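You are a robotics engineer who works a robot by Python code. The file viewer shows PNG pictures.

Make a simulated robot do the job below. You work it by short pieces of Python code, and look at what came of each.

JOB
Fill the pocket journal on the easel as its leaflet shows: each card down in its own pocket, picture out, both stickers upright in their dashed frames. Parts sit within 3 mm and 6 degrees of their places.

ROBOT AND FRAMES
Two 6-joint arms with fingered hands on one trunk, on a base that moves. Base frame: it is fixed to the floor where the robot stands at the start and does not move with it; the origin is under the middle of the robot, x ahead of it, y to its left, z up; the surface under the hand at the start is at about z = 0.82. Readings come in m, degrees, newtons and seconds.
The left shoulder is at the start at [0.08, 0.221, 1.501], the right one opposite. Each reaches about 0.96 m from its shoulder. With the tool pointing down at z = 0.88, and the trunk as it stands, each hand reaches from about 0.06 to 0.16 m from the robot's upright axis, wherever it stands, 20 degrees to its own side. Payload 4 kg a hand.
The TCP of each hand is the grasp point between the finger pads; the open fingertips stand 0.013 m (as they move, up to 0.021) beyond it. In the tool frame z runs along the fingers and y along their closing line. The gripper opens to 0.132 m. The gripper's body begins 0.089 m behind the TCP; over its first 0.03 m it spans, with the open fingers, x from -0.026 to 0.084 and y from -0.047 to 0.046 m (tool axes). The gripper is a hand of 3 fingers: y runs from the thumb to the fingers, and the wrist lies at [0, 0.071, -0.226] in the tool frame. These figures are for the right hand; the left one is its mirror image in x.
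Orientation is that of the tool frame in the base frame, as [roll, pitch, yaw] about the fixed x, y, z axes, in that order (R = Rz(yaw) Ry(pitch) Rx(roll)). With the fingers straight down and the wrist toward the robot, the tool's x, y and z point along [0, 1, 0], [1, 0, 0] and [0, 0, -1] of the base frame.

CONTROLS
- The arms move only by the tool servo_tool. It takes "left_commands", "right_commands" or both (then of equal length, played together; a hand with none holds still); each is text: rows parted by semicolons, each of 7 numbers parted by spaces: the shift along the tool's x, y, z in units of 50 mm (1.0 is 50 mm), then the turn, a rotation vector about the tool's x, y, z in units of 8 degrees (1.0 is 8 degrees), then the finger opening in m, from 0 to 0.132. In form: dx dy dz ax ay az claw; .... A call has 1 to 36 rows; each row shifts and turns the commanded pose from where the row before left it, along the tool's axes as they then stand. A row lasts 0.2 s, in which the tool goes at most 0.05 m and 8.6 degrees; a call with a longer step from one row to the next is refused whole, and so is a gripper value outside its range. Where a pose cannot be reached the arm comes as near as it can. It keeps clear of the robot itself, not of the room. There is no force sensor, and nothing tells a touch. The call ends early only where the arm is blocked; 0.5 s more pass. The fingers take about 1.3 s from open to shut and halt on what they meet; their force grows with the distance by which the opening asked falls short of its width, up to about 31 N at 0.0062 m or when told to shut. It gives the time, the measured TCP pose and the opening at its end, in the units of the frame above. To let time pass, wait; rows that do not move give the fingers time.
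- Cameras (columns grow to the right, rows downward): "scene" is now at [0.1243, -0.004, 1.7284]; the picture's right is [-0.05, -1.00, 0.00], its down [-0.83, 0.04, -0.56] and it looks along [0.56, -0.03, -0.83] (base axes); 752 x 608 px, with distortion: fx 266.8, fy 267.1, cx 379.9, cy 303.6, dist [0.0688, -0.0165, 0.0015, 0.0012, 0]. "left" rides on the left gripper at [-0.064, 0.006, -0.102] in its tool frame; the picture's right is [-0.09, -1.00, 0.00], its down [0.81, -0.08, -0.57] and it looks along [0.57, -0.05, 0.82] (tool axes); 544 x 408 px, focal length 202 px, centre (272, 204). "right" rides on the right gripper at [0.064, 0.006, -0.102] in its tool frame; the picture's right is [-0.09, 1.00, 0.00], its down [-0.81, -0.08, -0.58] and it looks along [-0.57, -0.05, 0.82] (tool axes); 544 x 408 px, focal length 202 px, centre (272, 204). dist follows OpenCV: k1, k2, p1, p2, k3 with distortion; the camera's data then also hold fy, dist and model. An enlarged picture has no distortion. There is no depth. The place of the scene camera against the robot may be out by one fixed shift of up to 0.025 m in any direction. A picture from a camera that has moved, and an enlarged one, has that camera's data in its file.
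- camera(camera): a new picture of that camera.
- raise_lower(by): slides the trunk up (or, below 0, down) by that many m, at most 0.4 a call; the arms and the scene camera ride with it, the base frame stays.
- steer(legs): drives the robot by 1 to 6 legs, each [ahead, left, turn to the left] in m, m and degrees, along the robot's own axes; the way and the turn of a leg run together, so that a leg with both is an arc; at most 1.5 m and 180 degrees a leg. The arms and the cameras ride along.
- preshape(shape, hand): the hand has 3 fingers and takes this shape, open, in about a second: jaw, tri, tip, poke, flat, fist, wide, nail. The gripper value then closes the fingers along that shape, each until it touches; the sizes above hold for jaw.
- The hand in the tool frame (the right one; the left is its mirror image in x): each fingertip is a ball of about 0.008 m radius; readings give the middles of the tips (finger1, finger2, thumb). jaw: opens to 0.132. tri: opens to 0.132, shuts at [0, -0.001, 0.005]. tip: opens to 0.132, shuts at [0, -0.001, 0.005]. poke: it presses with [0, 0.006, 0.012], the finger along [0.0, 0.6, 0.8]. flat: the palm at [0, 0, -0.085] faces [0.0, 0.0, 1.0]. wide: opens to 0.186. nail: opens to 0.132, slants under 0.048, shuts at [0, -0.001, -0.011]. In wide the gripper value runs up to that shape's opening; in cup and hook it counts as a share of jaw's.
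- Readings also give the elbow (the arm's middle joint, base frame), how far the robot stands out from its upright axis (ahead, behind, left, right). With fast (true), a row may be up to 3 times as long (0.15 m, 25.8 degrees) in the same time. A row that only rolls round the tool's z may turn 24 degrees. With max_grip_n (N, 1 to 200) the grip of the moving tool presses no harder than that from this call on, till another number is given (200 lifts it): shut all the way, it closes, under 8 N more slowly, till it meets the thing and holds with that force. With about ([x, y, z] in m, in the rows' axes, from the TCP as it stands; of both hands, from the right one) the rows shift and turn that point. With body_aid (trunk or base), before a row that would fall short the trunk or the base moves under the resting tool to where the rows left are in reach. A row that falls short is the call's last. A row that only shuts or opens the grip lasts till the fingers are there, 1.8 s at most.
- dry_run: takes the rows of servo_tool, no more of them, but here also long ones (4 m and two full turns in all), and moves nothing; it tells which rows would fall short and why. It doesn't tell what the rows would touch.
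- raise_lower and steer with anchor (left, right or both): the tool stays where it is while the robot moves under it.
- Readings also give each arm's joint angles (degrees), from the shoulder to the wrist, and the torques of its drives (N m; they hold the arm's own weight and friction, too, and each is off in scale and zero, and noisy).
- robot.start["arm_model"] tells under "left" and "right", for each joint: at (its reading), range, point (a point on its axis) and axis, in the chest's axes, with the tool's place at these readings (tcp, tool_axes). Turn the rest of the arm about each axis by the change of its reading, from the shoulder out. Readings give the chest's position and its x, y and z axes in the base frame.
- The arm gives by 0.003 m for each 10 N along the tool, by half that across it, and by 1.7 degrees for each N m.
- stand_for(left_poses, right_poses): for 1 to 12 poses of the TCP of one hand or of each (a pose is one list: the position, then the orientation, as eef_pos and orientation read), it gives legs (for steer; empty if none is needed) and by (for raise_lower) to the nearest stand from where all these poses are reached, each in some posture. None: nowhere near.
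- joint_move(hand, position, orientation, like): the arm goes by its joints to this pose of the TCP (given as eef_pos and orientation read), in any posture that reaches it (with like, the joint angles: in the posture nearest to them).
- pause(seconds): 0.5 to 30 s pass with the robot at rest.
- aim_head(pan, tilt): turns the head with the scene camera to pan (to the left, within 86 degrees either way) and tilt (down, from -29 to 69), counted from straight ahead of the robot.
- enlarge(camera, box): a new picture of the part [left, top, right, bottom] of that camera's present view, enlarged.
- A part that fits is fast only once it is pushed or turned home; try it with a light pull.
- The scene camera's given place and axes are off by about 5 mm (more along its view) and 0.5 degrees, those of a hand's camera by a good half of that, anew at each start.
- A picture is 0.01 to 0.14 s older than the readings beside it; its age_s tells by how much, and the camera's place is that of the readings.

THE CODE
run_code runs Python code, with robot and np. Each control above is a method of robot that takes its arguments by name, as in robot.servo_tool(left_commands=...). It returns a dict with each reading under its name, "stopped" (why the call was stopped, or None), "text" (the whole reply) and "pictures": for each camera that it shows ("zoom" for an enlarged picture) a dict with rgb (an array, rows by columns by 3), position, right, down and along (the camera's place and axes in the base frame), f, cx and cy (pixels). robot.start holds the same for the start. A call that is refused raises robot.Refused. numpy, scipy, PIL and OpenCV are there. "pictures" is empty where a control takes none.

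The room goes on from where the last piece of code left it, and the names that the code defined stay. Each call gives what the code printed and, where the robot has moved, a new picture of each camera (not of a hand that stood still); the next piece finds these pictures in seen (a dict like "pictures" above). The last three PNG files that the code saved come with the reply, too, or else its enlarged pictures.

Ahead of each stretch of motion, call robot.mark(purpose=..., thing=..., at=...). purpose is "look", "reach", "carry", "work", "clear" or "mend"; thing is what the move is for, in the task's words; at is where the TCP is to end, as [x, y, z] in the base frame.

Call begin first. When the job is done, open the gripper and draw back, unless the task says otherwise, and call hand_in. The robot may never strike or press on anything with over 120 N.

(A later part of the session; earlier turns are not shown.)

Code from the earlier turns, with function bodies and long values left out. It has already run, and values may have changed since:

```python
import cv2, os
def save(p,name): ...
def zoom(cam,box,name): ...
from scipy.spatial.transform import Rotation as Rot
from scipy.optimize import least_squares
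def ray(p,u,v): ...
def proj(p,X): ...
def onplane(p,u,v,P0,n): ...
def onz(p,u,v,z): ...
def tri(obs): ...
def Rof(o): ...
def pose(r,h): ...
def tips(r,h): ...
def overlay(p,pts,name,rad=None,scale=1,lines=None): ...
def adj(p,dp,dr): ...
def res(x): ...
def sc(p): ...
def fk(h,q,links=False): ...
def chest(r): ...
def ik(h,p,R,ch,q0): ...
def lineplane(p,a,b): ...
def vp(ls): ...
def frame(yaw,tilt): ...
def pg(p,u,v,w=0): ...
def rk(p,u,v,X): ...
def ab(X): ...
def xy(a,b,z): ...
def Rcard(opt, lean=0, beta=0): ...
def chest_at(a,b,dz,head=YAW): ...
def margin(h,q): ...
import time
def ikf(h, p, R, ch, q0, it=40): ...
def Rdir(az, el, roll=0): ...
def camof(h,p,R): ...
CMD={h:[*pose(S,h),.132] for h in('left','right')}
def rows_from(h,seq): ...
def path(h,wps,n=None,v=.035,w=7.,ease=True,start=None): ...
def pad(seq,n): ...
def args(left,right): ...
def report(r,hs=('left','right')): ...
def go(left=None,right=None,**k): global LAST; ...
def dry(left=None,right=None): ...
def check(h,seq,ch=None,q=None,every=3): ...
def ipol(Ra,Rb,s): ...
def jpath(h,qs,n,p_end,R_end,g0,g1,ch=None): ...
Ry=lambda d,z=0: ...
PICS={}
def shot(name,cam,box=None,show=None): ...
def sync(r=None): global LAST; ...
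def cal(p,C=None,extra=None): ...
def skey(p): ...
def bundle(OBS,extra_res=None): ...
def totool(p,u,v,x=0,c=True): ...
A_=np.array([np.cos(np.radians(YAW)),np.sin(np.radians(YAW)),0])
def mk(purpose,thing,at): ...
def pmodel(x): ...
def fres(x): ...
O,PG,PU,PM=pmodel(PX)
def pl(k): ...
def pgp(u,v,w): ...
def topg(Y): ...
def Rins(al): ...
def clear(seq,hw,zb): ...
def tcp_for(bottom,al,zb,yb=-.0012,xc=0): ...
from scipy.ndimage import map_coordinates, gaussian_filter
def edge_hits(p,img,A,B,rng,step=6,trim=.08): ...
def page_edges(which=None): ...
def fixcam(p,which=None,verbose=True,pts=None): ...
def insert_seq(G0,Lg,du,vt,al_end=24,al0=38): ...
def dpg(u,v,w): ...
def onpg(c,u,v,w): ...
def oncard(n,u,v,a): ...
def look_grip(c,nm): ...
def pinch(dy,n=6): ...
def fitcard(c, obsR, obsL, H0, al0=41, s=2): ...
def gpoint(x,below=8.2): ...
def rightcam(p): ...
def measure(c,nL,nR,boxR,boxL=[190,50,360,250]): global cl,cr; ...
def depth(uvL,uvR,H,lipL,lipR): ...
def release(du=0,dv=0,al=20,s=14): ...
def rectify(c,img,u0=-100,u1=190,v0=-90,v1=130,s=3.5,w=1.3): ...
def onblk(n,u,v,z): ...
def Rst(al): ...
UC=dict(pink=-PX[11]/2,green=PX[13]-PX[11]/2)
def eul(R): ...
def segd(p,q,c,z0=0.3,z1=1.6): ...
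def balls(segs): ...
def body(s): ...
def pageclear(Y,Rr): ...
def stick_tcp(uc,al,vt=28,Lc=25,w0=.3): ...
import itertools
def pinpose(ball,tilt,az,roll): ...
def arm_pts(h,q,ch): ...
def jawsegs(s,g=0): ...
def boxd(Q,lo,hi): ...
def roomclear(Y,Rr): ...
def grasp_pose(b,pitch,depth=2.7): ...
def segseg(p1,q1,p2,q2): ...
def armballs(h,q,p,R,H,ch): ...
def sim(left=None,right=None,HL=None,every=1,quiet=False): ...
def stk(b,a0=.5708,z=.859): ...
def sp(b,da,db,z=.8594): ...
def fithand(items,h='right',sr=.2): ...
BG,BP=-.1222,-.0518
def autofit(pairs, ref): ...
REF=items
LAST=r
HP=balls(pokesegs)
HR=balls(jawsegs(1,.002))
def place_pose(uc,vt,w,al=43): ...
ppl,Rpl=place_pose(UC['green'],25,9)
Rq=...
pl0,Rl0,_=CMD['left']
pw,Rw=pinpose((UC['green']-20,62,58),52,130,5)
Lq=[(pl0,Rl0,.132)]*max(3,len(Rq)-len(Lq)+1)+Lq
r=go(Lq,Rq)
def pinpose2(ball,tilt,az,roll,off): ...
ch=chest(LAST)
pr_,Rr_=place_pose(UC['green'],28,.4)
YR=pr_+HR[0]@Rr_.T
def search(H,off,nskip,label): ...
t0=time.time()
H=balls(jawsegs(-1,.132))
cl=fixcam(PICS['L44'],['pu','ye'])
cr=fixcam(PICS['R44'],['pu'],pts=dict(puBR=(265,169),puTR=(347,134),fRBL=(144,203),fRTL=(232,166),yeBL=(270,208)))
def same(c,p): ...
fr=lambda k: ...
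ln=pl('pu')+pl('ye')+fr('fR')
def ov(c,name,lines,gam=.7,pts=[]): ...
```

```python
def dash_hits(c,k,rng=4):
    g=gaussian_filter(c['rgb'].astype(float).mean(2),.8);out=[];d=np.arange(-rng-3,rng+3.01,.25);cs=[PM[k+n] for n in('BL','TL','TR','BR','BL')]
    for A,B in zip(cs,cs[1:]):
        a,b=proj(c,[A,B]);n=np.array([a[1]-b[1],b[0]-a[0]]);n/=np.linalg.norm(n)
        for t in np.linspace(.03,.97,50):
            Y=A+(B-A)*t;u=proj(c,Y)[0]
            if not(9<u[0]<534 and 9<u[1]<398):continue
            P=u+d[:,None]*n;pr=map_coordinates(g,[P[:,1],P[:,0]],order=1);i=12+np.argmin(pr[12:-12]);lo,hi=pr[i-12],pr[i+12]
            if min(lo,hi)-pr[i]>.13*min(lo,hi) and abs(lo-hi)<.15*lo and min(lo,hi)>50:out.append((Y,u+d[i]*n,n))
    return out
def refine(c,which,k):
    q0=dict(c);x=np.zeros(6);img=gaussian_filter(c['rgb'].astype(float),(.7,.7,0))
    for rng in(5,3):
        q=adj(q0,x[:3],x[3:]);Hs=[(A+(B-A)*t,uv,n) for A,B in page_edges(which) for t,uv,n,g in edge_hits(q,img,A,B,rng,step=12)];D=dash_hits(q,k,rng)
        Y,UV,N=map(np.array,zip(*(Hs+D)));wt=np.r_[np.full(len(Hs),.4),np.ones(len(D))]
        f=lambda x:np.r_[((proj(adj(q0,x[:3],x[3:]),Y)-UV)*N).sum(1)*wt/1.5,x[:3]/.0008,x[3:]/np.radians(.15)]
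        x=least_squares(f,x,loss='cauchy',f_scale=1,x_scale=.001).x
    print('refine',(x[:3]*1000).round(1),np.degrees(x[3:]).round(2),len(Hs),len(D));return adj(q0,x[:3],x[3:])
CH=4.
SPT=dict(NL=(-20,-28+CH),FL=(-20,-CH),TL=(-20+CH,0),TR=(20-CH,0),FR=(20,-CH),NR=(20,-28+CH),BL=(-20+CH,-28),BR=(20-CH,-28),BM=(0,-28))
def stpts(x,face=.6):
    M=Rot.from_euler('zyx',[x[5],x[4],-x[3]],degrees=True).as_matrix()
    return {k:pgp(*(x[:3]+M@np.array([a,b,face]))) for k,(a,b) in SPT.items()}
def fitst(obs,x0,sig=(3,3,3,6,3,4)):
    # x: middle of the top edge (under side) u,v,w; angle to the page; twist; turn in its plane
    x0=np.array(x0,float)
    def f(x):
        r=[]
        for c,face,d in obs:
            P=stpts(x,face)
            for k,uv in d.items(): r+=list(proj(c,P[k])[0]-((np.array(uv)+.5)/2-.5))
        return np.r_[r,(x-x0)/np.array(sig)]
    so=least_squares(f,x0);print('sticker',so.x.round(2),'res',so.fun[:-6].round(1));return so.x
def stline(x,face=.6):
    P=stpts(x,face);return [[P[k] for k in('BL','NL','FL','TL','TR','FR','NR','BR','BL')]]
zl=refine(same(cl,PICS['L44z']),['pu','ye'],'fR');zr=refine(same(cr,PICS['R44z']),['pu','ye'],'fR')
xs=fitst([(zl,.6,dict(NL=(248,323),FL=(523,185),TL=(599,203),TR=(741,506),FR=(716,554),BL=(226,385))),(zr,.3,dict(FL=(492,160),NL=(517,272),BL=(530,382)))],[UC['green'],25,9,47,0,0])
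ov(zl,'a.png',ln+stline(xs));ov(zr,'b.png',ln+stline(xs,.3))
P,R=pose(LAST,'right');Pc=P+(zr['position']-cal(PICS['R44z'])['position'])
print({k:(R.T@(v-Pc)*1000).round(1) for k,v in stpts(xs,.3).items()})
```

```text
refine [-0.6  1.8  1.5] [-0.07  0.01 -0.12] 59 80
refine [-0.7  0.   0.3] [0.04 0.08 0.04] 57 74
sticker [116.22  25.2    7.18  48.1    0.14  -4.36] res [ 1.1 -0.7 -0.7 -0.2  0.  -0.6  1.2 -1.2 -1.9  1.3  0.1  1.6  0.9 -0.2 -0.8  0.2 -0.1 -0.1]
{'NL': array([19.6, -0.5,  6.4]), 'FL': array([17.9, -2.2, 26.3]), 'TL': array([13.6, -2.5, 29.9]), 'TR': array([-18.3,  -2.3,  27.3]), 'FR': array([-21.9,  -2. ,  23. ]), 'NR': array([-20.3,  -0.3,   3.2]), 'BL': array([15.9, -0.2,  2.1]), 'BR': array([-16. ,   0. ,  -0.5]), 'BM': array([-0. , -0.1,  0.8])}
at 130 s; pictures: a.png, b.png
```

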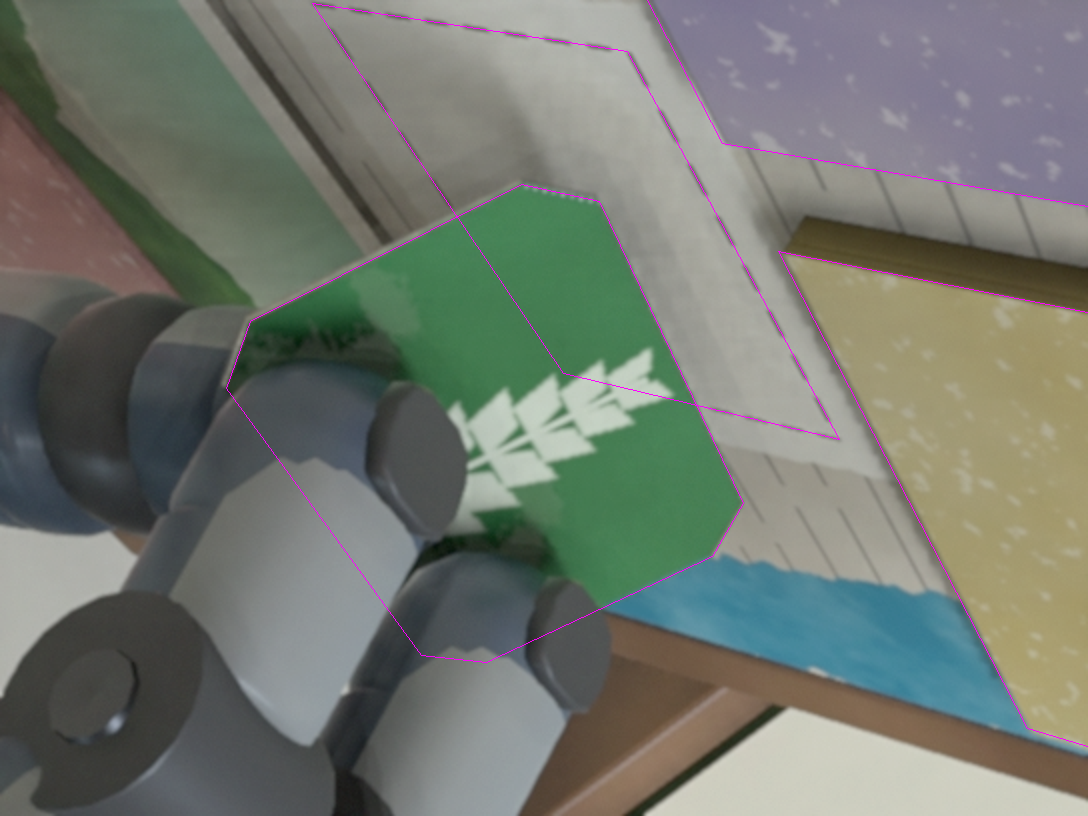

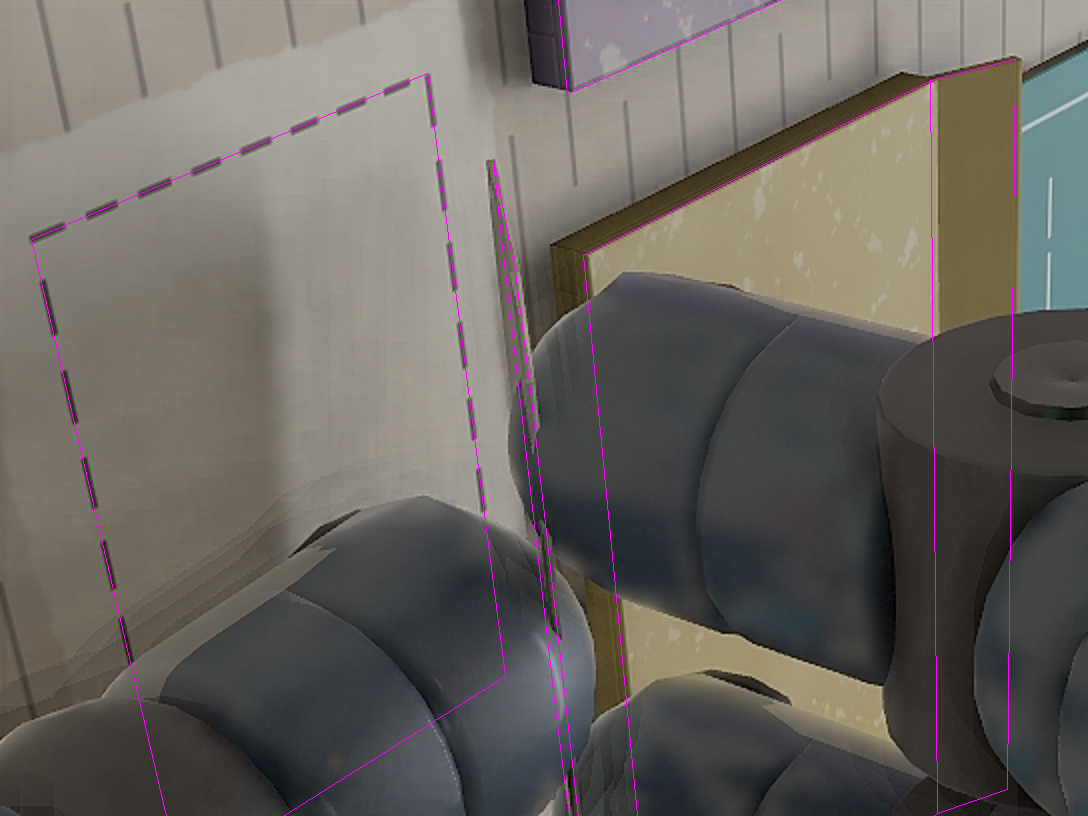

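```python
def shift(n0,n1,u,v,h=22,s=30):
    a=PICS[n0]['rgb'];b=PICS[n1]['rgb'];T_=a[v-h:v+h+1,u-h:u+h+1];x0,y0=max(0,u-h-s),max(0,v-h-s);W=b[y0:v+h+s+1,x0:u+h+s+1]
    m=cv2.matchTemplate(W,T_,cv2.TM_CCOEFF_NORMED);j,i=np.unravel_index(m.argmax(),m.shape);sub=lambda l,c,r:.5*(l-r)/(l-2*c+r)
    di=sub(*m[j,i-1:i+2]) if 0<i<m.shape[1]-1 else 0;dj=sub(*m[j-1:j+2,i]) if 0<j<m.shape[0]-1 else 0
    return np.array([x0+i+di+h-u,y0+j+dj+h-v]),m.max()
for n0,n1,lf,gc_,bk in[('R31b','R36b',(518,230),(425,378),(245,285)),('R31b','R32b',(518,230),(425,378),(245,285)),('R37b','R39b',None,(455,375),(235,283)),('R39b','R40b',None,(455,378),(240,285))]:
    print(n0,n1,[ (shift(n0,n1,*uv)[0].round(2).tolist()) for uv in(lf,gc_,bk) if uv])
    for uv,a in((lf,1.0),(gc_,.692),(bk,.58)):
        if uv: q=cal(PICS[n0]);Y=onplane(q,*uv,A_*a,A_);print('   depth',((Y-q['position'])@q['along']).round(3),'f',q['f'],'x/f',round((uv[0]-q['cx'])/q['f'],2))
for n in('R30','R31','R32','R36','R37','R39','R40','R42'):
    r=PICS[n]['st'];c_,C_=chest(r);T_,A=fk('right',r['right_joint angles']);print(n,ab((c_+C_@T_)*1000).round(1),ab((pose(r,'right')[0]-c_-C_@T_)*1000).round(1),ab(np.degrees(Rot.from_matrix(pose(r,'right')[1]@(C_@A).T).as_rotvec())).round(2))
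```

```text
R31b R36b [[-6.0, 1.44], [-11.82, 2.09], [-22.38, 6.95]]
   depth 0.423 f 633.2 x/f 0.4
   depth 0.204 f 633.2 x/f 0.26
   depth 0.098 f 633.2 x/f -0.03
R31b R32b [[-7.99, -1.79], [-14.04, 2.89], [-25.62, 8.18]]
   depth 0.423 f 633.2 x/f 0.4
   depth 0.204 f 633.2 x/f 0.26
   depth 0.098 f 633.2 x/f -0.03
R37b R39b [[2.03, 2.26], [8.86, 5.93]]
   depth 0.198 f 633.2 x/f 0.3
   depth 0.098 f 633.2 x/f -0.04
R39b R40b [[-4.87, 2.92], [-4.18, 7.71]]
   depth 0.201 f 633.2 x/f 0.3
   depth 0.1 f 633.2 x/f -0.04
R30 [ 543.7 -120.1  864.7] [ 3.6 -0.9 -1.2] [ 0.05  0.17 -0.28]
R31 [ 567.3 -122.4  862.2] [ 4.1 -0.5 -4.6] [0.05 0.2  0.17]
R32 [ 565.9 -121.6  865.5] [ 4.8  0.1 -2. ] [ 0.05  0.3  -0.18]
R36 [ 565.7 -121.6  864.9] [ 4.9 -0.8 -1.5] [ 0.01  0.26 -0.06]
R37 [ 567.5 -122.7  863.9] [ 4.1 -1.9 -2.2] [ 0.08  0.4  -0.06]
R39 [ 565.9 -121.3  863.6] [ 4.8 -2.8 -3.9] [0.09 0.33 0.11]
R40 [ 564.1 -120.   864.8] [ 4.8 -1.1 -2.7] [-0.01  0.21 -0.14]
R42 [ 559.4 -120.4  896.5] [ 3.8 -1.5 -2.6] [-0.02  0.2  -0.1 ]
at 130 s; pictures: none, as the robot has not moved
```

```python
for h,ns in(('right',['z7','R1j','R2a','R30','R31','R32','R35','R36','R37','R39','R40','R41','R42','R44']),('left',['z8','L1s','L2g','L3','L4','L5','L6','L7','L8','L9','L10','L12','L13','L14','L16','L17','L20','L24','L44'])):
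    for n in ns:
        p=PICS[n];r=p['st'];P,R=pose(r,h);c_,C_=chest(r);T_,A=fk(h,r[h+'_joint angles']);Rc=np.stack([p['right'],p['down'],p['along']],1)
        print(n,(R.T@(p['position']-P)*1000).round(1),(R.T@p['along']).round(4),'vs fk',((C_@A).T@(p['position']-c_-C_@T_)*1000).round(1))
```

```text
z7 [  63.3    5.9 -101.1] [-0.5717 -0.0546  0.8187] vs fk [ 65.5  10.4 -98.4]
R1j [  63.5    6.2 -102.2] [-0.5726 -0.0541  0.818 ] vs fk [ 60.3   5.3 -99.1]
R2a [  64.9    5.2 -101.9] [-0.5739 -0.0514  0.8173] vs fk [ 60.8   4.2 -98.8]
R30 [  61.9    5.4 -101.8] [-0.5694 -0.0548  0.8201] vs fk [ 61.4   5.4 -97.7]
R31 [  63.1    7.6 -102.8] [-0.5728 -0.0562  0.8178] vs fk [ 62.2   4.3 -98. ]
R32 [  61.8    5.  -102.4] [-0.5691 -0.0515  0.8206] vs fk [ 62.1   4.6 -97. ]
R35 [  62.9    5.3 -101.3] [-0.5726 -0.0518  0.8182] vs fk [ 62.1   4.8 -96. ]
R36 [  62.8    5.4 -101.2] [-0.5725 -0.0525  0.8183] vs fk [ 62.1   5.4 -96. ]
R37 [  63.6    5.6 -102.6] [-0.5713 -0.0508  0.8191] vs fk [ 61.7   5.6 -97.9]
R39 [  65.3    6.3 -104.3] [-0.573  -0.0531  0.8178] vs fk [ 62.2   4.8 -98.6]
R40 [  63.1    4.9 -103.2] [-0.5704 -0.0533  0.8196] vs fk [ 62.3   4.3 -97.6]
R41 [  63.3    4.9 -103.1] [-0.5718 -0.0528  0.8186] vs fk [ 62.7   5.4 -97.4]
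R42 [  63.7    5.3 -101.7] [-0.5705 -0.0536  0.8195] vs fk [ 62.4   4.3 -97.2]
R44 [  63.5    5.9 -101.3] [-0.5766 -0.0498  0.8156] vs fk [ 62.3   1.5 -98.1]
z8 [ -62.9    6.2 -101. ] [ 0.5734 -0.0524  0.8176] vs fk [-61.4   8.6 -95.8]
L1s [ -64.7    6.  -100.8] [ 0.5726 -0.0555  0.818 ] vs fk [-63.4   0.6 -97.6]
L2g [ -63.4    5.4 -100.6] [ 0.5737 -0.0544  0.8173] vs fk [-61.4   0.9 -98. ]
L3 [ -63.9    5.2 -102. ] [ 0.5734 -0.0539  0.8175] vs fk [-63.6   1.9 -99.2]
L4 [ -64.3    7.1 -101.5] [ 0.5756 -0.0548  0.8159] vs fk [-64.5   2.2 -99.9]
L5 [ -63.2    5.5 -101.2] [ 0.5721 -0.0555  0.8183] vs fk [-63.5   1.8 -98.9]
L6 [ -65.5    4.6 -102.2] [ 0.573  -0.0525  0.818 ] vs fk [-65.3   1.1 -99.6]
L7 [ -65.     5.4 -101.5] [ 0.5729 -0.0538  0.8179] vs fk [-64.1   2.9 -99.5]
L8 [ -66.4    3.6 -102.3] [ 0.5712 -0.0497  0.8193] vs fk [-64.2   1.3 -99.8]
L9 [ -63.7    5.6 -101.4] [ 0.5718 -0.0557  0.8185] vs fk [-62.    3.  -98.6]
L10 [-64.5   4.1 -99.8] [ 0.5722 -0.0564  0.8182] vs fk [-62.9   1.4 -98.3]
L12 [ -66.     4.8 -100.8] [ 0.5751 -0.0554  0.8163] vs fk [-63.4   1.6 -98.4]
L13 [ -64.5    4.2 -101.3] [ 0.5709 -0.0523  0.8193] vs fk [-63.5   0.9 -99.7]
L14 [ -64.4    5.7 -102.4] [ 0.5709 -0.0531  0.8193] vs fk [-62.5   1.4 -99.4]
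L16 [ -64.5    5.5 -100.2] [ 0.5723 -0.0537  0.8181] vs fk [-62.5   2.  -98.1]
L17 [ -63.1    4.7 -100.2] [ 0.5728 -0.054   0.818 ] vs fk [-62.9  -0.3 -97.7]
L20 [ -64.7    4.9 -100.8] [ 0.5719 -0.0514  0.8187] vs fk [-64.3   0.4 -98.6]
L24 [-64.3   4.9 -99.2] [ 0.5734 -0.0527  0.8176] vs fk [-63.5   2.7 -98.6]
L44 [ -64.5    6.9 -102.7] [ 0.5713 -0.051   0.8192] vs fk [-67.3   3.9 -97.4]
at 130 s; pictures: none, as the robot has not moved
```

```python
MOUNT={}
for h in('left','right'):
    seenk={};
    for n,p in PICS.items():
        if p['cam']==h: seenk.setdefault((p['st']['clock']),p)
    os_=[];rs=[]
    for p in seenk.values():
        q=cal(p);P,R=pose(p['st'],h);os_.append(R.T@(q['position']-P));rs.append(R.T@np.stack([q['right'],q['down'],q['along']],1))
    MOUNT[h]=(np.mean(os_,0),Rot.from_matrix(np.array(rs)).mean().as_matrix());print(h,len(os_),MOUNT[h][0]*1000,np.std(os_,0)*1000)
def handfrom(c,h):
    R=Rot.from_matrix(np.stack([c['right'],c['down'],c['along']],1)).as_matrix()@MOUNT[h][1].T;return c['position']-R@MOUNT[h][0],R
def refit(items,n):
    global LAST
    keep=LAST;LAST=PICS[n]['st'];Pt,Rt,camf=fithand(items);LAST=keep;P,R=handfrom(camf(n),'right');print(n,'true',ab(P*1000).round(1));return P,R
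refit([('R31',2,sp(BG,24,20),(568,236)),('R31',2,sp(BG,4,20),(521,319)),('R31',2,xy(.5817,-.1567,.8586),(572,775)),('R31',2,xy(.611,-.1564,.8586),(621,622)),('R31b',1,sp(BP,0,-16),(232,273)),('R31b',1,sp(BP,4,-20),(245,300)),('R31b',1,sp(BP,24,-20),(271,282)),('R31b',1,sp(BP,0,0),(218,127))],'R31')
refit([('R32',1,xy(.5817,-.1567,.8586),(268,388)),('R32b',1,sp(BP,0,-16),(206,281)),('R32b',1,sp(BP,4,-20),(219,307)),('R32b',1,sp(BP,24,-20),(249,288)),('R32b',1,sp(BP,0,0),(189,138))],'R32')
refit(REF,'R37');refit(autofit({'R37':'R39','R37b':'R39b'},REF),'R39');refit(autofit({'R37':'R40','R37b':'R40b'},REF),'R40')
Pr,Rr=handfrom(zr,'right');Pl,Rl=handfrom(zl,'left')
for h,P,R in(('right',Pr,Rr),('left',Pl,Rl)):print(h,'true-cmd uvw',(PG.T@(P-CMD[h][0])*1000).round(1),np.degrees(Rot.from_matrix(R@CMD[h][1].T).as_rotvec()).round(2))
print({k:(Rr.T@(v-Pr)*1000).round(1) for k,v in stpts(xs,.3).items()})
```

```text
left 26 [ -65.9786    2.4286 -104.099 ] [0.8414 0.7978 0.7986]
right 37 [  64.753     5.604  -103.0881] [0.997  1.1226 0.8624]
hand off abz [ 0.07  0.08 -0.7 ] [-0.08  0.06  0.06] res [ 0.2  0.6  0.7  1.1  1.6 -0.3 -1.4 -1.1  1.2 -0.8 -2.  -0.1 -0.7  0.7  0.2 -0.2]
R31 true [ 571.5 -123.9  858.6]
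hand off abz [ 0.43  0.25 -0.42] [-0.11  0.   -0.01] res [ 1.1 -0.2  0.9 -0.7 -1.1  0.1 -1.1  0.9  0.3 -0.1]
R32 true [ 571.5 -123.2  862.7]
hand off abz [ 0.93  0.79 -1.59] [0.02 0.07 0.07] res [-0.4  1.3 -0.3 -2.2  1.5 -0.2  1.   0.4 -1.   0.4 -1.1 -0.2]
R37 true [ 572.6 -124.3  860.5]
hand off abz [ 1.6  -0.1  -1.17] [0.02 0.06 0.1 ] res [-0.8  2.2 -0.  -3.3  1.3 -0.5  1.5  0.4 -1.   0.2 -1.3  0.2]
R39 true [ 570.8 -123.2  859.9]
hand off abz [ 0.94 -0.08 -0.45] [0.01 0.07 0.05] res [-0.4  1.5 -0.4 -2.   1.2 -0.5  1.6  0.2 -1.1 -0.1 -1.2  0.4]
R40 true [ 569.1 -122.   861.2]
right true-cmd uvw [ 1.   1.  -0.6] [-0.08  0.29  0.04]
left true-cmd uvw [-0.9  1.9  0.7] [-0.    0.44  0.15]
{'NL': array([20.7, -0.9,  5.5]), 'FL': array([19.2, -2.6, 25.3]), 'TL': array([14.9, -2.9, 29. ]), 'TR': array([-17. ,  -2.8,  26.6]), 'FR': array([-20.7,  -2.4,  22.3]), 'NR': array([-19.2,  -0.7,   2.4]), 'BL': array([17. , -0.6,  1.2]), 'BR': array([-14.9,  -0.4,  -1.3]), 'BM': array([ 1.1, -0.5, -0. ])}
at 130 s; pictures: none, as the robot has not moved
```

```python
def stframe(x):
    M=Rot.from_euler('zyx',[x[5],x[4],-x[3]],degrees=True).as_matrix();return pgp(*x[:3]),PG@M
def hand_for(xs,Pr,Rr,xt):
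    p0,M0=stframe(xs);p1,M1=stframe(xt);D=M1@M0.T;return p1+D@(Pr-p0),D@Rr
def cmd_for(h,Ptrue,Rtrue,Pgoal,Rgoal):
    p,R,g=CMD[h];return p+(Pgoal-Ptrue),Rgoal@Rtrue.T@R
AL=46.5
Pg,Rg_=hand_for(xs,Pr,Rr,[UC['green'],28.4,0,AL,0,0])
for g in(0,.005):
    H=balls(jawsegs(1,g));d=pageclear(Pg+H[0]@Rg_.T,H[1]);print('right page clear',g,d.min().round(1),(H[0][d.argmin()]*1000).round(0),'tip',d[0].round(1))
GL=.06;HL=balls(jawsegs(-1,GL));OFF=(0,-7.8-GL*500,4.3);H=balls(jawsegs(1,.005));YR=Pg+H[0]@Rg_.T
a=np.radians(AL);s0=9.;ball0=(UC['green'],28.4-s0*np.cos(a)+8.3*np.sin(a),s0*np.sin(a)+8.3*np.cos(a));print(ball0)
ch=chest(LAST)
for o in[(48,114,15),(50,120,10),(52,125,5),(55,126,0),(45,115,20),(46,122,15),(50,115,5),(45,120,25)]:
    row=[]
    for bl_ in(ball0,(UC['green'],24,8.4),(UC['green'],14,8.4)):
        p,R=pinpose2(bl_,*o,OFF);Y=p+HL[0]@R.T;far=np.linalg.norm(HL[0]-np.array(OFF)/1000,axis=1)>.012
        dh=(np.linalg.norm(Y[:,None]-YR[None],axis=2)-HL[1][:,None]-H[1][None]).min(1)*1000;dp=pageclear(Y,HL[1])
        row.append((dp[far].min().round(1),(HL[0][far][dp[far].argmin()]*1000).round().tolist(),dh.min().round(1),dh[far].min().round(1)))
    qs=[ikf('left',*pinpose2((u,27.5,12),*o,OFF),ch,LAST['left_joint angles'])[0][6].round() for u in UC.values()]
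    print(o,[tuple(map(lambda z:z if isinstance(z,list) else float(z),x)) for x in row[:2]],row[2][0],qs)
```

```text
right page clear 0 3.2 [  0. -34. -37.] tip 4.1
right page clear 0.005 2.1 [  0. -35. -37.] tip 2.3
(np.float64(114.23151634361076), np.float64(28.2254160981582), np.float64(12.241712317368748))
(48, 114, 15) [(6.9, [0.0, -42.0, -9.0], 3.0, 6.2), (3.1, [0.0, -42.0, -9.0], 2.0, 4.2)] 6.1 [np.float64(-160.0), np.float64(-148.0)]
(50, 120, 10) [(6.6, [0.0, -42.0, -9.0], 3.0, 5.7), (2.8, [0.0, -42.0, -9.0], 2.0, 3.8)] 5.9 [np.float64(-159.0), np.float64(-147.0)]
(52, 125, 5) [(6.3, [0.0, -42.0, -9.0], 3.0, 5.4), (2.5, [0.0, -42.0, -9.0], 2.0, 3.5)] 5.5 [np.float64(-158.0), np.float64(-144.0)]
(55, 126, 0) [(5.6, [0.0, -42.0, -9.0], 3.0, 5.6), (1.8, [0.0, -42.0, -9.0], 2.0, 3.9)] 4.9 [np.float64(-156.0), np.float64(-143.0)]
(45, 115, 20) [(7.6, [0.0, -42.0, -9.0], 3.0, 5.7), (3.8, [0.0, -42.0, -9.0], 2.0, 3.6)] 6.9 [np.float64(-164.0), np.float64(-151.0)]
(46, 122, 15) [(7.6, [0.0, -42.0, -9.0], 3.0, 5.0), (3.8, [0.0, -42.0, -9.0], 2.0, 2.9)] 6.8 [np.float64(-162.0), np.float64(-148.0)]
(50, 115, 5) [(6.2, [0.0, -42.0, -9.0], 3.0, 4.3), (2.4, [0.0, -42.0, -9.0], 2.0, 4.4)] 5.5 [np.float64(-150.0), np.float64(-138.0)]
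(45, 120, 25) [(8.1, [0.0, -42.0, -9.0], 3.0, 5.0), (4.3, [0.0, -42.0, -9.0], 2.0, 2.9)] 7.3 [np.float64(-175.0), np.float64(-162.0)]
at 130 s; pictures: none, as the robot has not moved
```

```python
PIN=(48,114,15)
mk('reach','green sticker (to press it on)',pinpose2(ball0,*PIN,OFF)[0])
r=robot.preshape(shape='jaw',hand='left');LAST=r;print(r['left_fingertips'],r['left_grip_width'],r['right_fingertips'])
P1,R1=hand_for(xs,Pr,Rr,[UC['green'],28.4,2.2,AL,0,0]);pc,Rc=cmd_for('right',Pr,Rr,P1,R1)
pb,Rb=pinpose2((ball0[0]-5,ball0[1]+13,ball0[2]+15),*PIN,OFF);plc,Rlc=cmd_for('left',Pl,Rl,pb,Rb)
CMD['left'][2]=r['left_grip_width']
Lq=path('left',[((plc+CMD['left'][0])/2+dpg(0,4,4),ipol(CMD['left'][1],Rlc,.5),GL),(plc,Rlc,GL)],v=.01,w=5)
Lq=[(CMD['left'][0],CMD['left'][1],GL)]+[(p,R,GL) for p,R,g in Lq]
Rq=path('right',[(pc,Rc,0.)],n=len(Lq))
rows=sim(Lq,Rq)
```

```text
[[-0.0118, 0.0718, 0.0057], [0.0112, 0.0688, 0.0058], [-0.0007, -0.0709, 0.0062]] 0.1292 [[0.0109, 0.006, 0.0041], [-0.0129, 0.0053, 0.005], [0.0006, -0.0078, 0.0036]]
row, arm-arm, Lpage, Rpage, Rtable, Rblock, Lmargin, Rmargin, ikerr
[[  0  13  32  12  52 225  22  46   0]
 [  1  11  31  11  51 226  22  46   0]
 [  2   7  29  10  51 227  22  47   0]
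 [  3   3  26  10  50 228  22  47   0]
 [  4   1  25   9  50 229  22  48   0]
 [  5   2  23   8  49 230  22  48   0]
 [  6   7  20   7  49 230  23  49   0]
 [  7  10  17   6  48 231  23  49   0]
 [  8   8  16   6  48 231  23  49   0]]
min [  0.    1.   15.7   5.8  48.  225.4  21.7  46.1   0. ] ql [ -43.   28.    0.   88.  -23.  -58. -149.] qr [ 16.  -5.   0.  98.  55. -44. -63.]
at 131 s; pictures: scene, left
```

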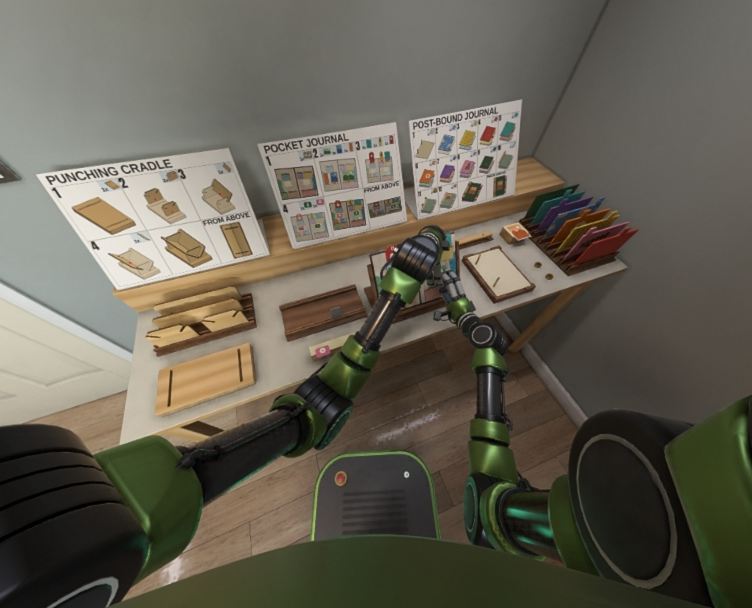

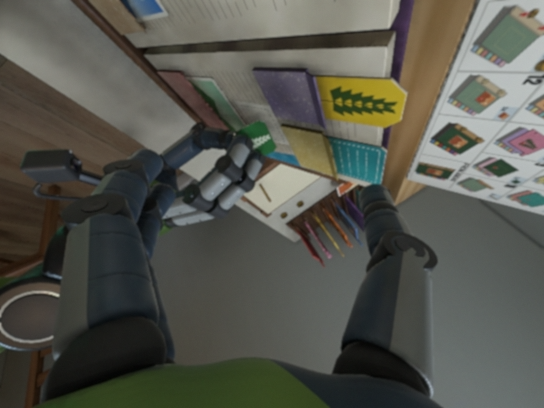

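```python
print(topg(CMD['left'][0]).round(0),topg(plc).round(0))
pb,Rb=pinpose2((ball0[0]-9,ball0[1]+12,ball0[2]+13),*PIN,OFF);plc,Rlc=cmd_for('left',Pl,Rl,pb,Rb)
Lq=path('left',[((plc+CMD['left'][0])/2+dpg(-13,6,0),ipol(CMD['left'][1],Rlc,.7),GL),(plc,Rlc,GL)],v=.01,w=5)
Lq=[(CMD['left'][0],CMD['left'][1],GL)]+[(p,R,GL) for p,R,g in Lq]
Rq=path('right',[(pc,Rc,0.)],n=len(Lq))
rows=sim(Lq,Rq)
if rows[:,1].min()>7:
    mk('carry','green sticker',P1)
    r=go(Lq,Rq);print(r['left_fingertips'],r['right_fingertips'])
    shot('L45','left',[170,40,400,240],'c.png')
```

```text
[92. 66. 61.] [90. 15. 48.]
row, arm-arm, Lpage, Rpage, Rtable, Rblock, Lmargin, Rmargin, ikerr
[[  0  13  32  12  52 225  22  46   0]
 [  1  13  31  12  51 226  22  46   0]
 [  2  14  27  11  51 227  21  47   0]
 [  3  16  23  10  50 227  20  47   0]
 [  4  17  20   9  50 228  20  48   0]
 [  5  16  20   8  49 229  20  48   0]
 [  6  16  18   8  49 230  21  49   0]
 [  7  15  16   7  48 231  21  49   0]
 [  8   8  14   6  48 231  22  49   0]
 [  9   6  14   6  48 231  23  49   0]]
min [  0.    6.1  13.7   5.8  48.  225.4  19.9  46.1   0. ] ql [ -43.   28.    0.   88.  -23.  -58. -149.] qr [ 16.  -5.   0.  98.  55. -44. -63.]
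at 131 s; pictures: none, as the robot has not moved
```

```python
pb,Rb=pinpose2((ball0[0]-2,ball0[1]+13,ball0[2]+9),*PIN,OFF);plc,Rlc=cmd_for('left',Pl,Rl,pb,Rb)
Lq=path('left',[((plc+CMD['left'][0])/2+dpg(-15,6,0),ipol(CMD['left'][1],Rlc,.7),GL),(plc,Rlc,GL)],v=.01,w=5)
Lq=[(CMD['left'][0],CMD['left'][1],GL)]+[(p,R,GL) for p,R,g in Lq]
Rq=path('right',[(pc,Rc,0.)],n=len(Lq))
rows=sim(Lq,Rq)
if rows[:,1].min()>7:
    mk('carry','green sticker',P1)
    r=go(Lq,Rq);print(r['left_fingertips'],r['right_fingertips'])
    shot('L45','left',[170,40,400,240],'c.png')
```

```text
row, arm-arm, Lpage, Rpage, Rtable, Rblock, Lmargin, Rmargin, ikerr
[[  0  13  32  12  52 225  22  46   0]
 [  1  13  31  12  51 226  22  46   0]
 [  2  13  26  11  51 227  21  47   0]
 [  3  15  21  10  50 227  20  47   0]
 [  4  15  18   9  50 228  20  48   0]
 [  5  14  17   8  49 229  20  48   0]
 [  6  13  14   8  49 230  21  49   0]
 [  7  12  12   7  48 231  22  49   0]
 [  8  11  10   6  48 231  23  49   0]
 [  9   9  10   6  48 231  23  49   0]]
min [  0.    9.2   9.7   5.8  48.  225.4  20.   46.1   0. ] ql [ -43.   29.    0.   86.  -23.  -57. -149.] qr [ 16.  -5.   0.  98.  55. -44. -63.]
left abz [ 0.6481 -0.4331  0.9716] err mm [0.3 0.4 1.1] deg [-0.3  -0.03  0.01] grip 0.0601 q [-42.9, 28.0, 0.0, 88.0, -23.1, -57.3, -149.0]
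right abz [ 0.6591 -0.4559  0.9545] err mm [-0.8 -1.2 -1.1] deg [-0.32 -0.15 -0.27] grip 0.0001 q [16.3, -6.0, 0.0, 98.6, 55.3, -44.3, -63.6]
stopped None t 133.2
[[-0.0122, 0.0379, 0.005], [0.0122, 0.038, 0.0049], [-0.0006, -0.0388, 0.0034]] [[0.0109, 0.006, 0.0041], [-0.0129, 0.0053, 0.005], [0.0006, -0.0078, 0.0036]]
at 133 s; pictures: scene, right, left, c.png
```

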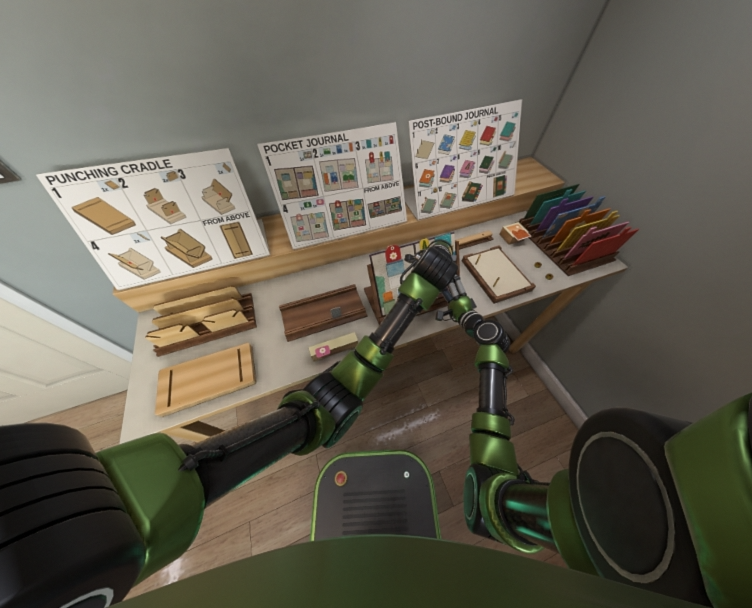

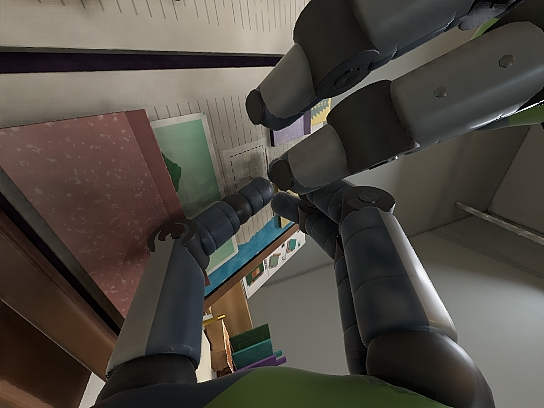

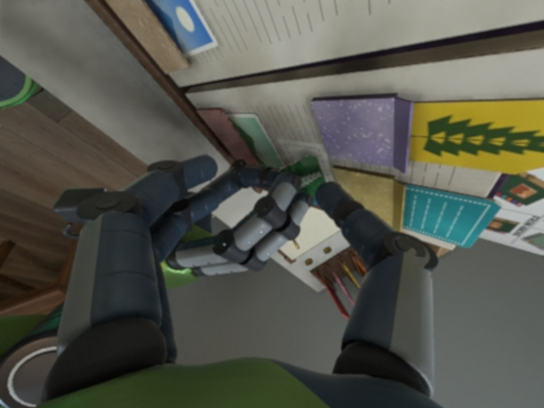

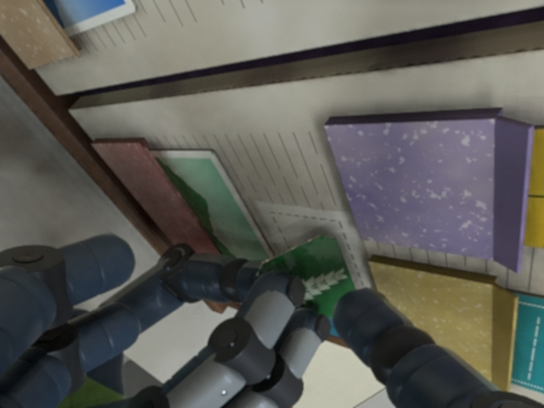

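```python
def predcam(p,h,P,R):
    q=dict(p);M=R@MOUNT[h][1];q.update(position=P+R@MOUNT[h][0],right=M[:,0],down=M[:,1],along=M[:,2]);return q
BIAS={'right':(Pr-np.array(Pr),None)}
def look2(tag,k,whichL,whichR,predL,predR,boxL=[260,125,350,193],boxR=[205,125,305,200]):
    global zl,zr,Pl,Rl,Pr,Rr
    a=shot('L'+tag,'left',boxL);b=shot('R'+tag,'right',boxR)
    zl=refine(predcam(a,'left',*predL),whichL,k);zr=refine(predcam(b,'right',*predR),whichR,k)
    Pl,Rl=handfrom(zl,'left');Pr,Rr=handfrom(zr,'right')
    print('left off',(PG.T@(Pl-predL[0])*1000).round(1),'ball',topg(Pl+Rl@np.array(OFF)/1000).round(1),'right off',(PG.T@(Pr-predR[0])*1000).round(1))
look2('46','fR',['pu','ye'],[],(pb,Rb),(P1,R1))
xp=[UC['green'],28.4,2.2,AL,0,0]
ov(zl,'a.png',ln+stline(xp),pts=[Pl+Rl@np.array(OFF)/1000]);ov(zr,'b.png',fr('fR')+stline(xp,.3))
```

```text
refine [-0.1 -0.5 -1.2] [-0.01 -0.06  0.17] 38 70
refine [-1.9 -0.6 -0.7] [-0.12 -0.01 -0.1 ] 34 67
left off [ 0.5 -1.  -0.7] ball [112.7  40.3  20.5] right off [ 0.1 -1.6  1.5]
at 133 s; pictures: a.png, b.png
```

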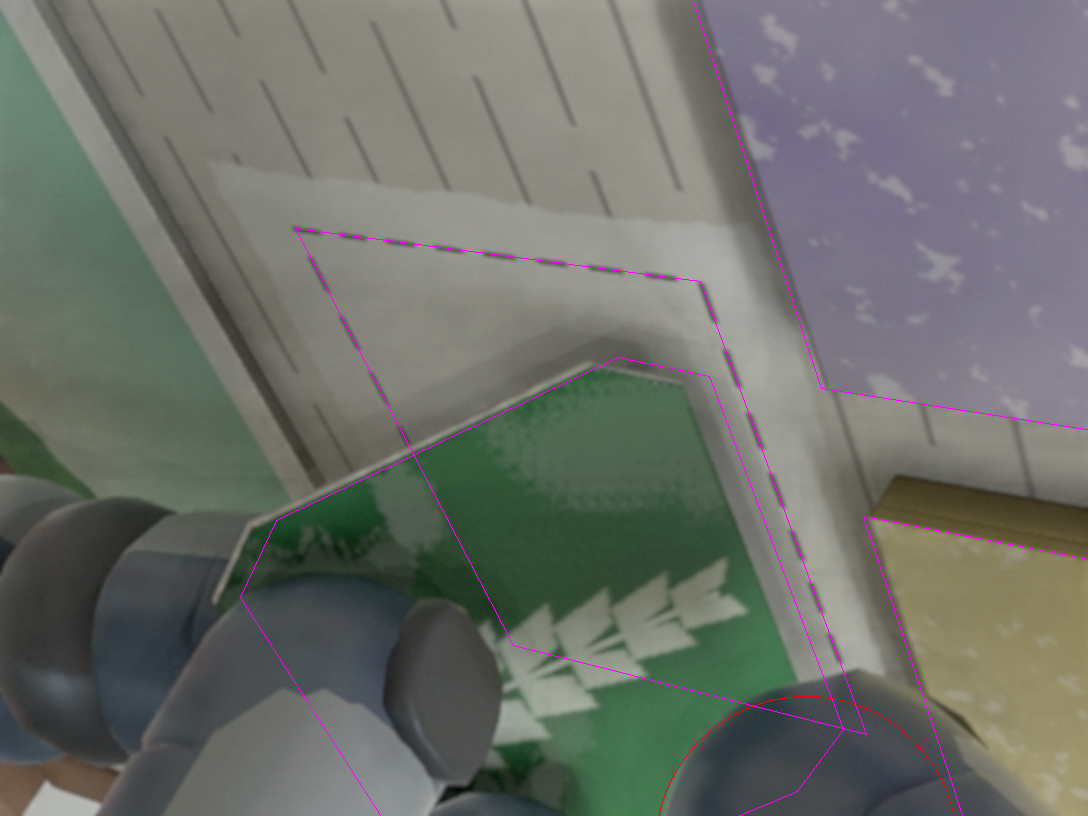

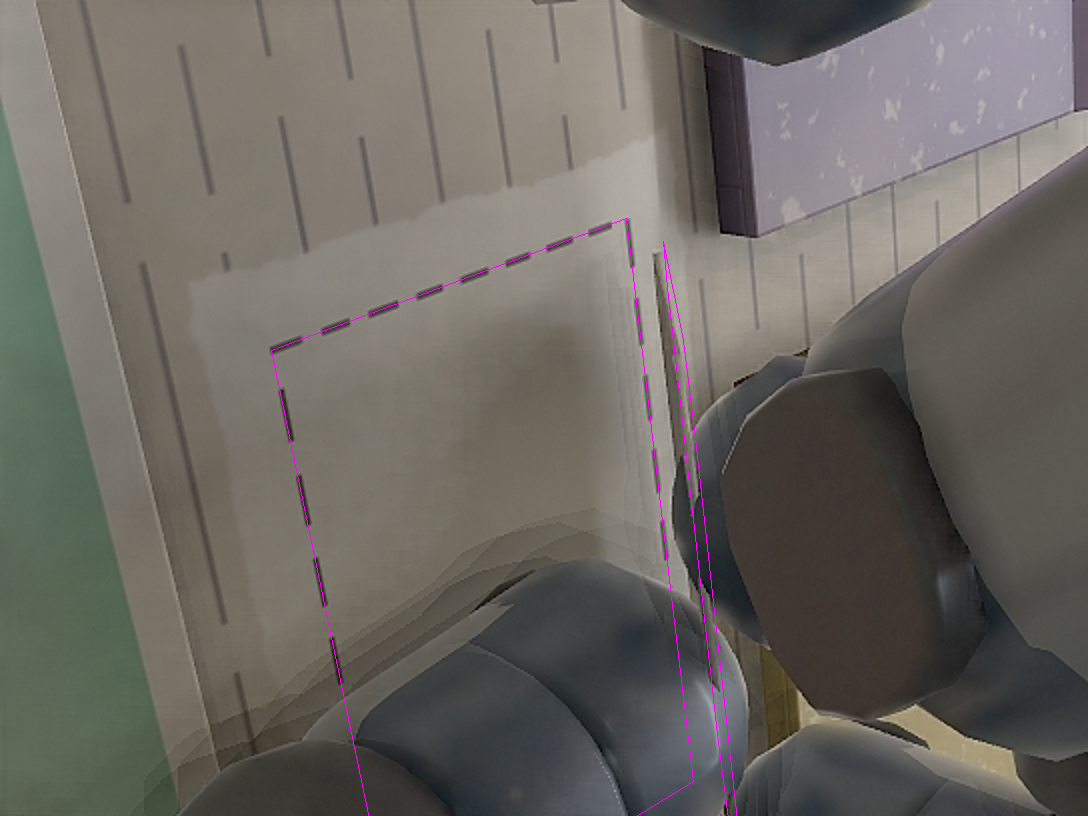

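```python
xs=fitst([(zl,.6,dict(NL=(251,528),FL=(591,366),TL=(682,384),BL=(219,604))),(zr,.3,dict(FL=(658,254),NL=(679,356)))],xp,sig=(3,3,3,3,1,1.5))
print(topg(onplane(zl,797/2,680/2,pgp(0,0,xs[2]+.4),PG[:,2])).round(1),topg(onplane(zl,682/2,384/2,pgp(0,0,xs[2]+.4),PG[:,2])).round(1))
d=np.array([UC['green'],28.4,-.3])-xs[:3];print(d)
p,R,g=CMD['right']
r=go(None,path('right',[(p+dpg(d[0],d[1],d[2]*.3),R,0.),(p+dpg(*d),R,0.)],n=4))
look2('47','fR',['pu','ye'],[],(Pl,Rl),(Pr+dpg(*d),Rr))
xp=xs+np.r_[d,0,0,0]
ov(zl,'a.png',ln+stline(xp));ov(zr,'b.png',fr('fR')+stline(xp,.3))
```

```text
sticker [114.44  26.93   2.76  46.76   0.38   0.1 ] res [ 0.9  0.8  0.   0.3  0.2  0.5 -0.6  0.8 -0.7 -0.9 -1.1 -0.7]
[124.9  27.3   3.2] [98.5 27.3  3.2]
[-0.2106  1.4711 -3.0573]
right abz [ 0.6638 -0.4554  0.9553] err mm [ 0.3 -0.6 -0.1] deg [-0.32 -0.15 -0.17] grip 0.0001 q [16.0, -5.5, 0.0, 98.3, 55.1, -44.1, -63.2]
stopped None t 134.3
refine [ 0.1 -1.  -1.1] [ 0.03 -0.07  0.03] 45 48
refine [-0.2 -0.1  0.3] [ 0.02 -0.02 -0.  ] 31 31
left off [ 1.  -1.  -0.5] ball [113.6  39.4  20. ] right off [0.1 0.1 0.4]
at 134 s; pictures: scene, right, a.png, b.png
```

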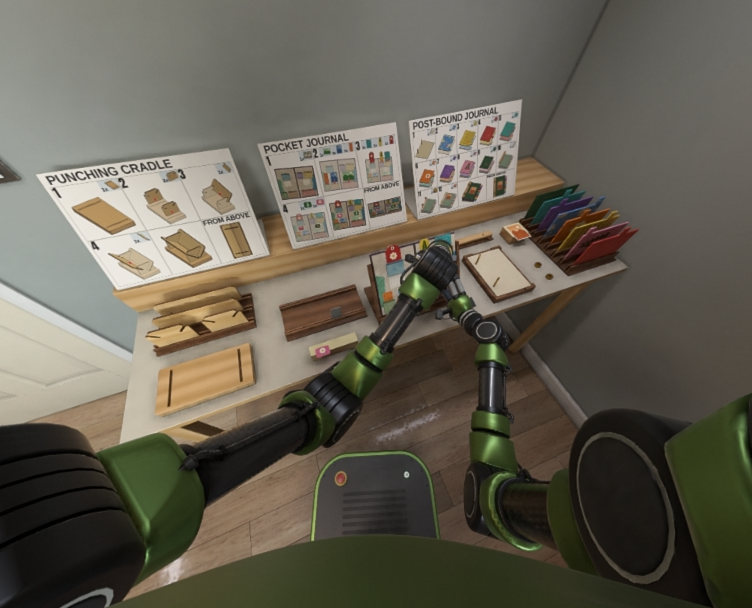

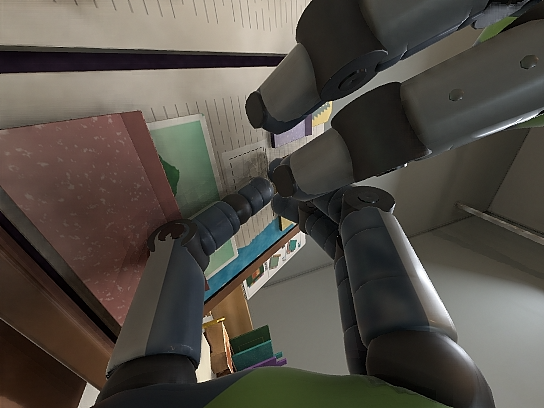

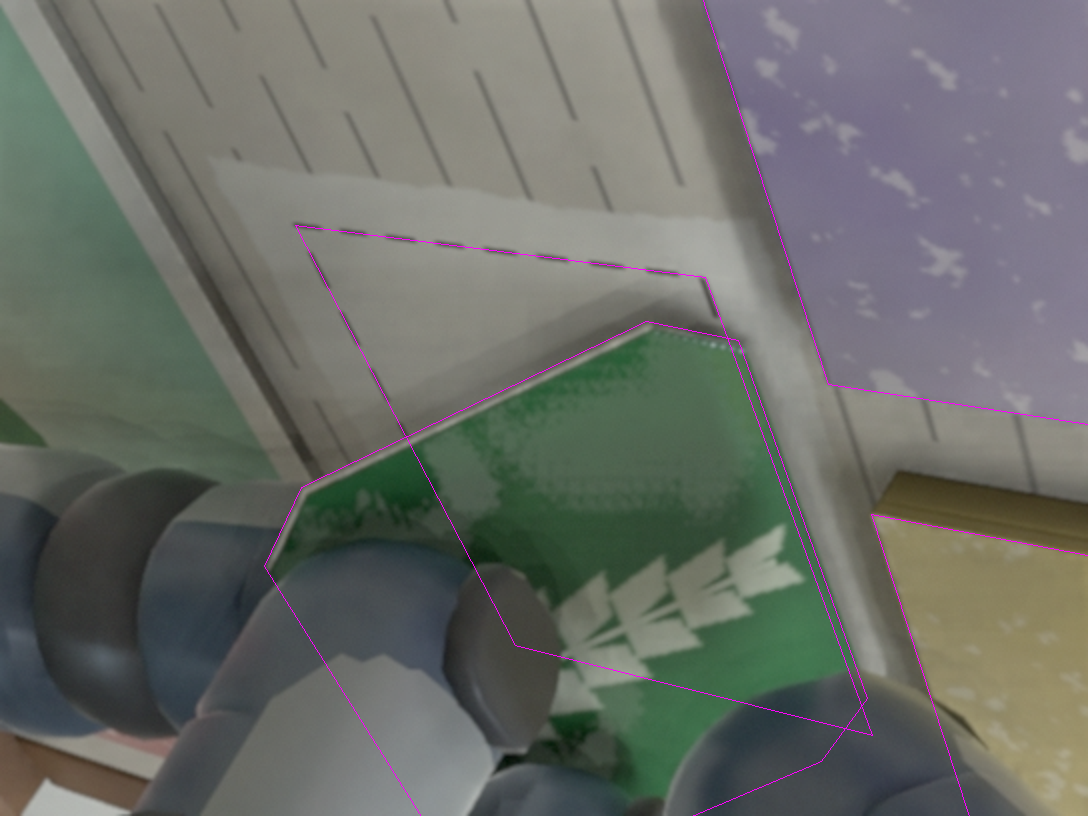

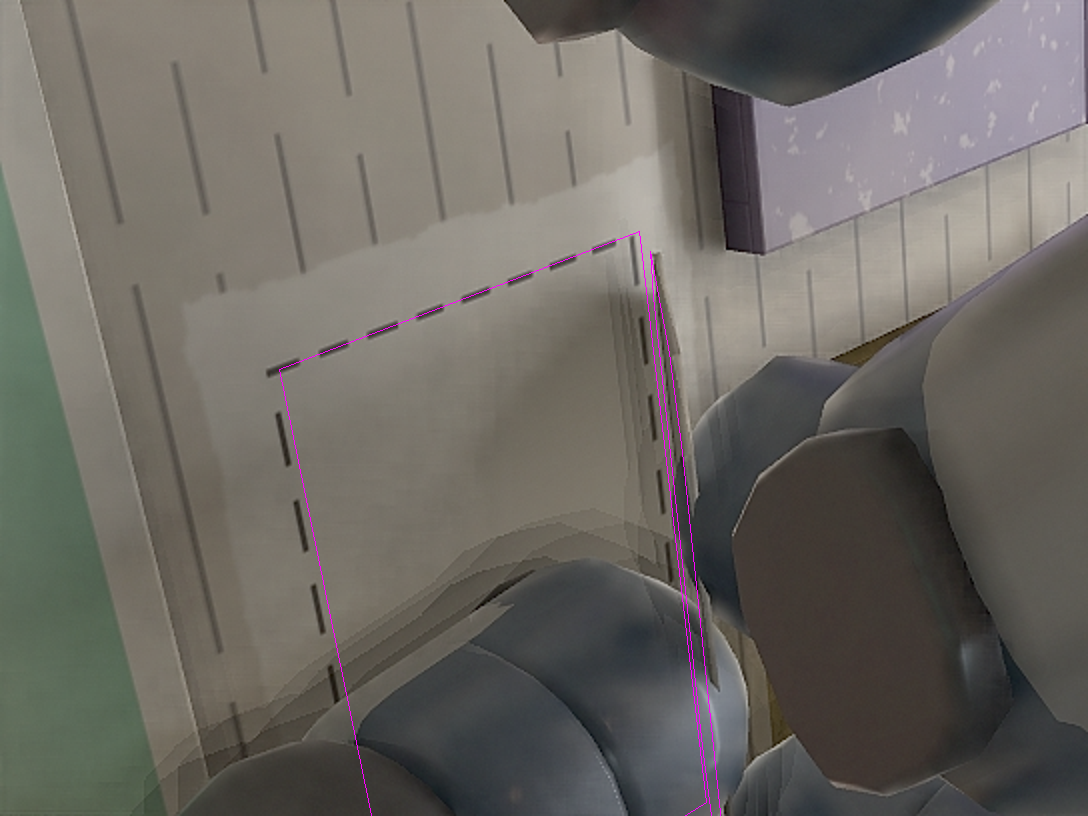

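```python
def initpts(c,pts,s=2):
    f=lambda x:np.r_[np.concatenate([proj(adj(c,x[:3],x[3:]),PM[k])[0]-((np.array(uv)+.5)/s-.5) for k,uv in pts.items()]),x[:3]/.0015,x[3:]/np.radians(.1)]
    x=least_squares(f,np.zeros(6),x_scale=.001).x;return adj(c,x[:3],x[3:])
zr=refine(initpts(zr,dict(fRBL=(268,374),fRTL=(631,237),puBR=(764,254))),['pu'],'fR');Pr,Rr=handfrom(zr,'right')
xs=fitst([(zl,.6,dict(NL=(306,493),FL=(653,329),TL=(744,351),BL=(272,570))),(zr,.3,dict(FL=(657,254),NL=(677,356)))],xp,sig=(3,3,3,3,1,1.5))
print('thumb clear',pageclear(Pr+HR[0]@Rr.T,HR[1]).min())
ov(zl,'a.png',ln+stline(xs));ov(zr,'b.png',fr('fR')+pl('pu')+stline(xs,.3))
```

```text
refine [-1.   0.  -0.2] [-0.   -0.03 -0.03] 19 64
sticker [114.27  29.02   0.19  46.4    0.75  -0.12] res [ 0.3  1.1  0.6  0.7  1.  -0.6 -1.5  1.4 -0.6 -0.6 -1.6 -0.9]
thumb clear 3.94019164083109
at 134 s; pictures: a.png, b.png
```

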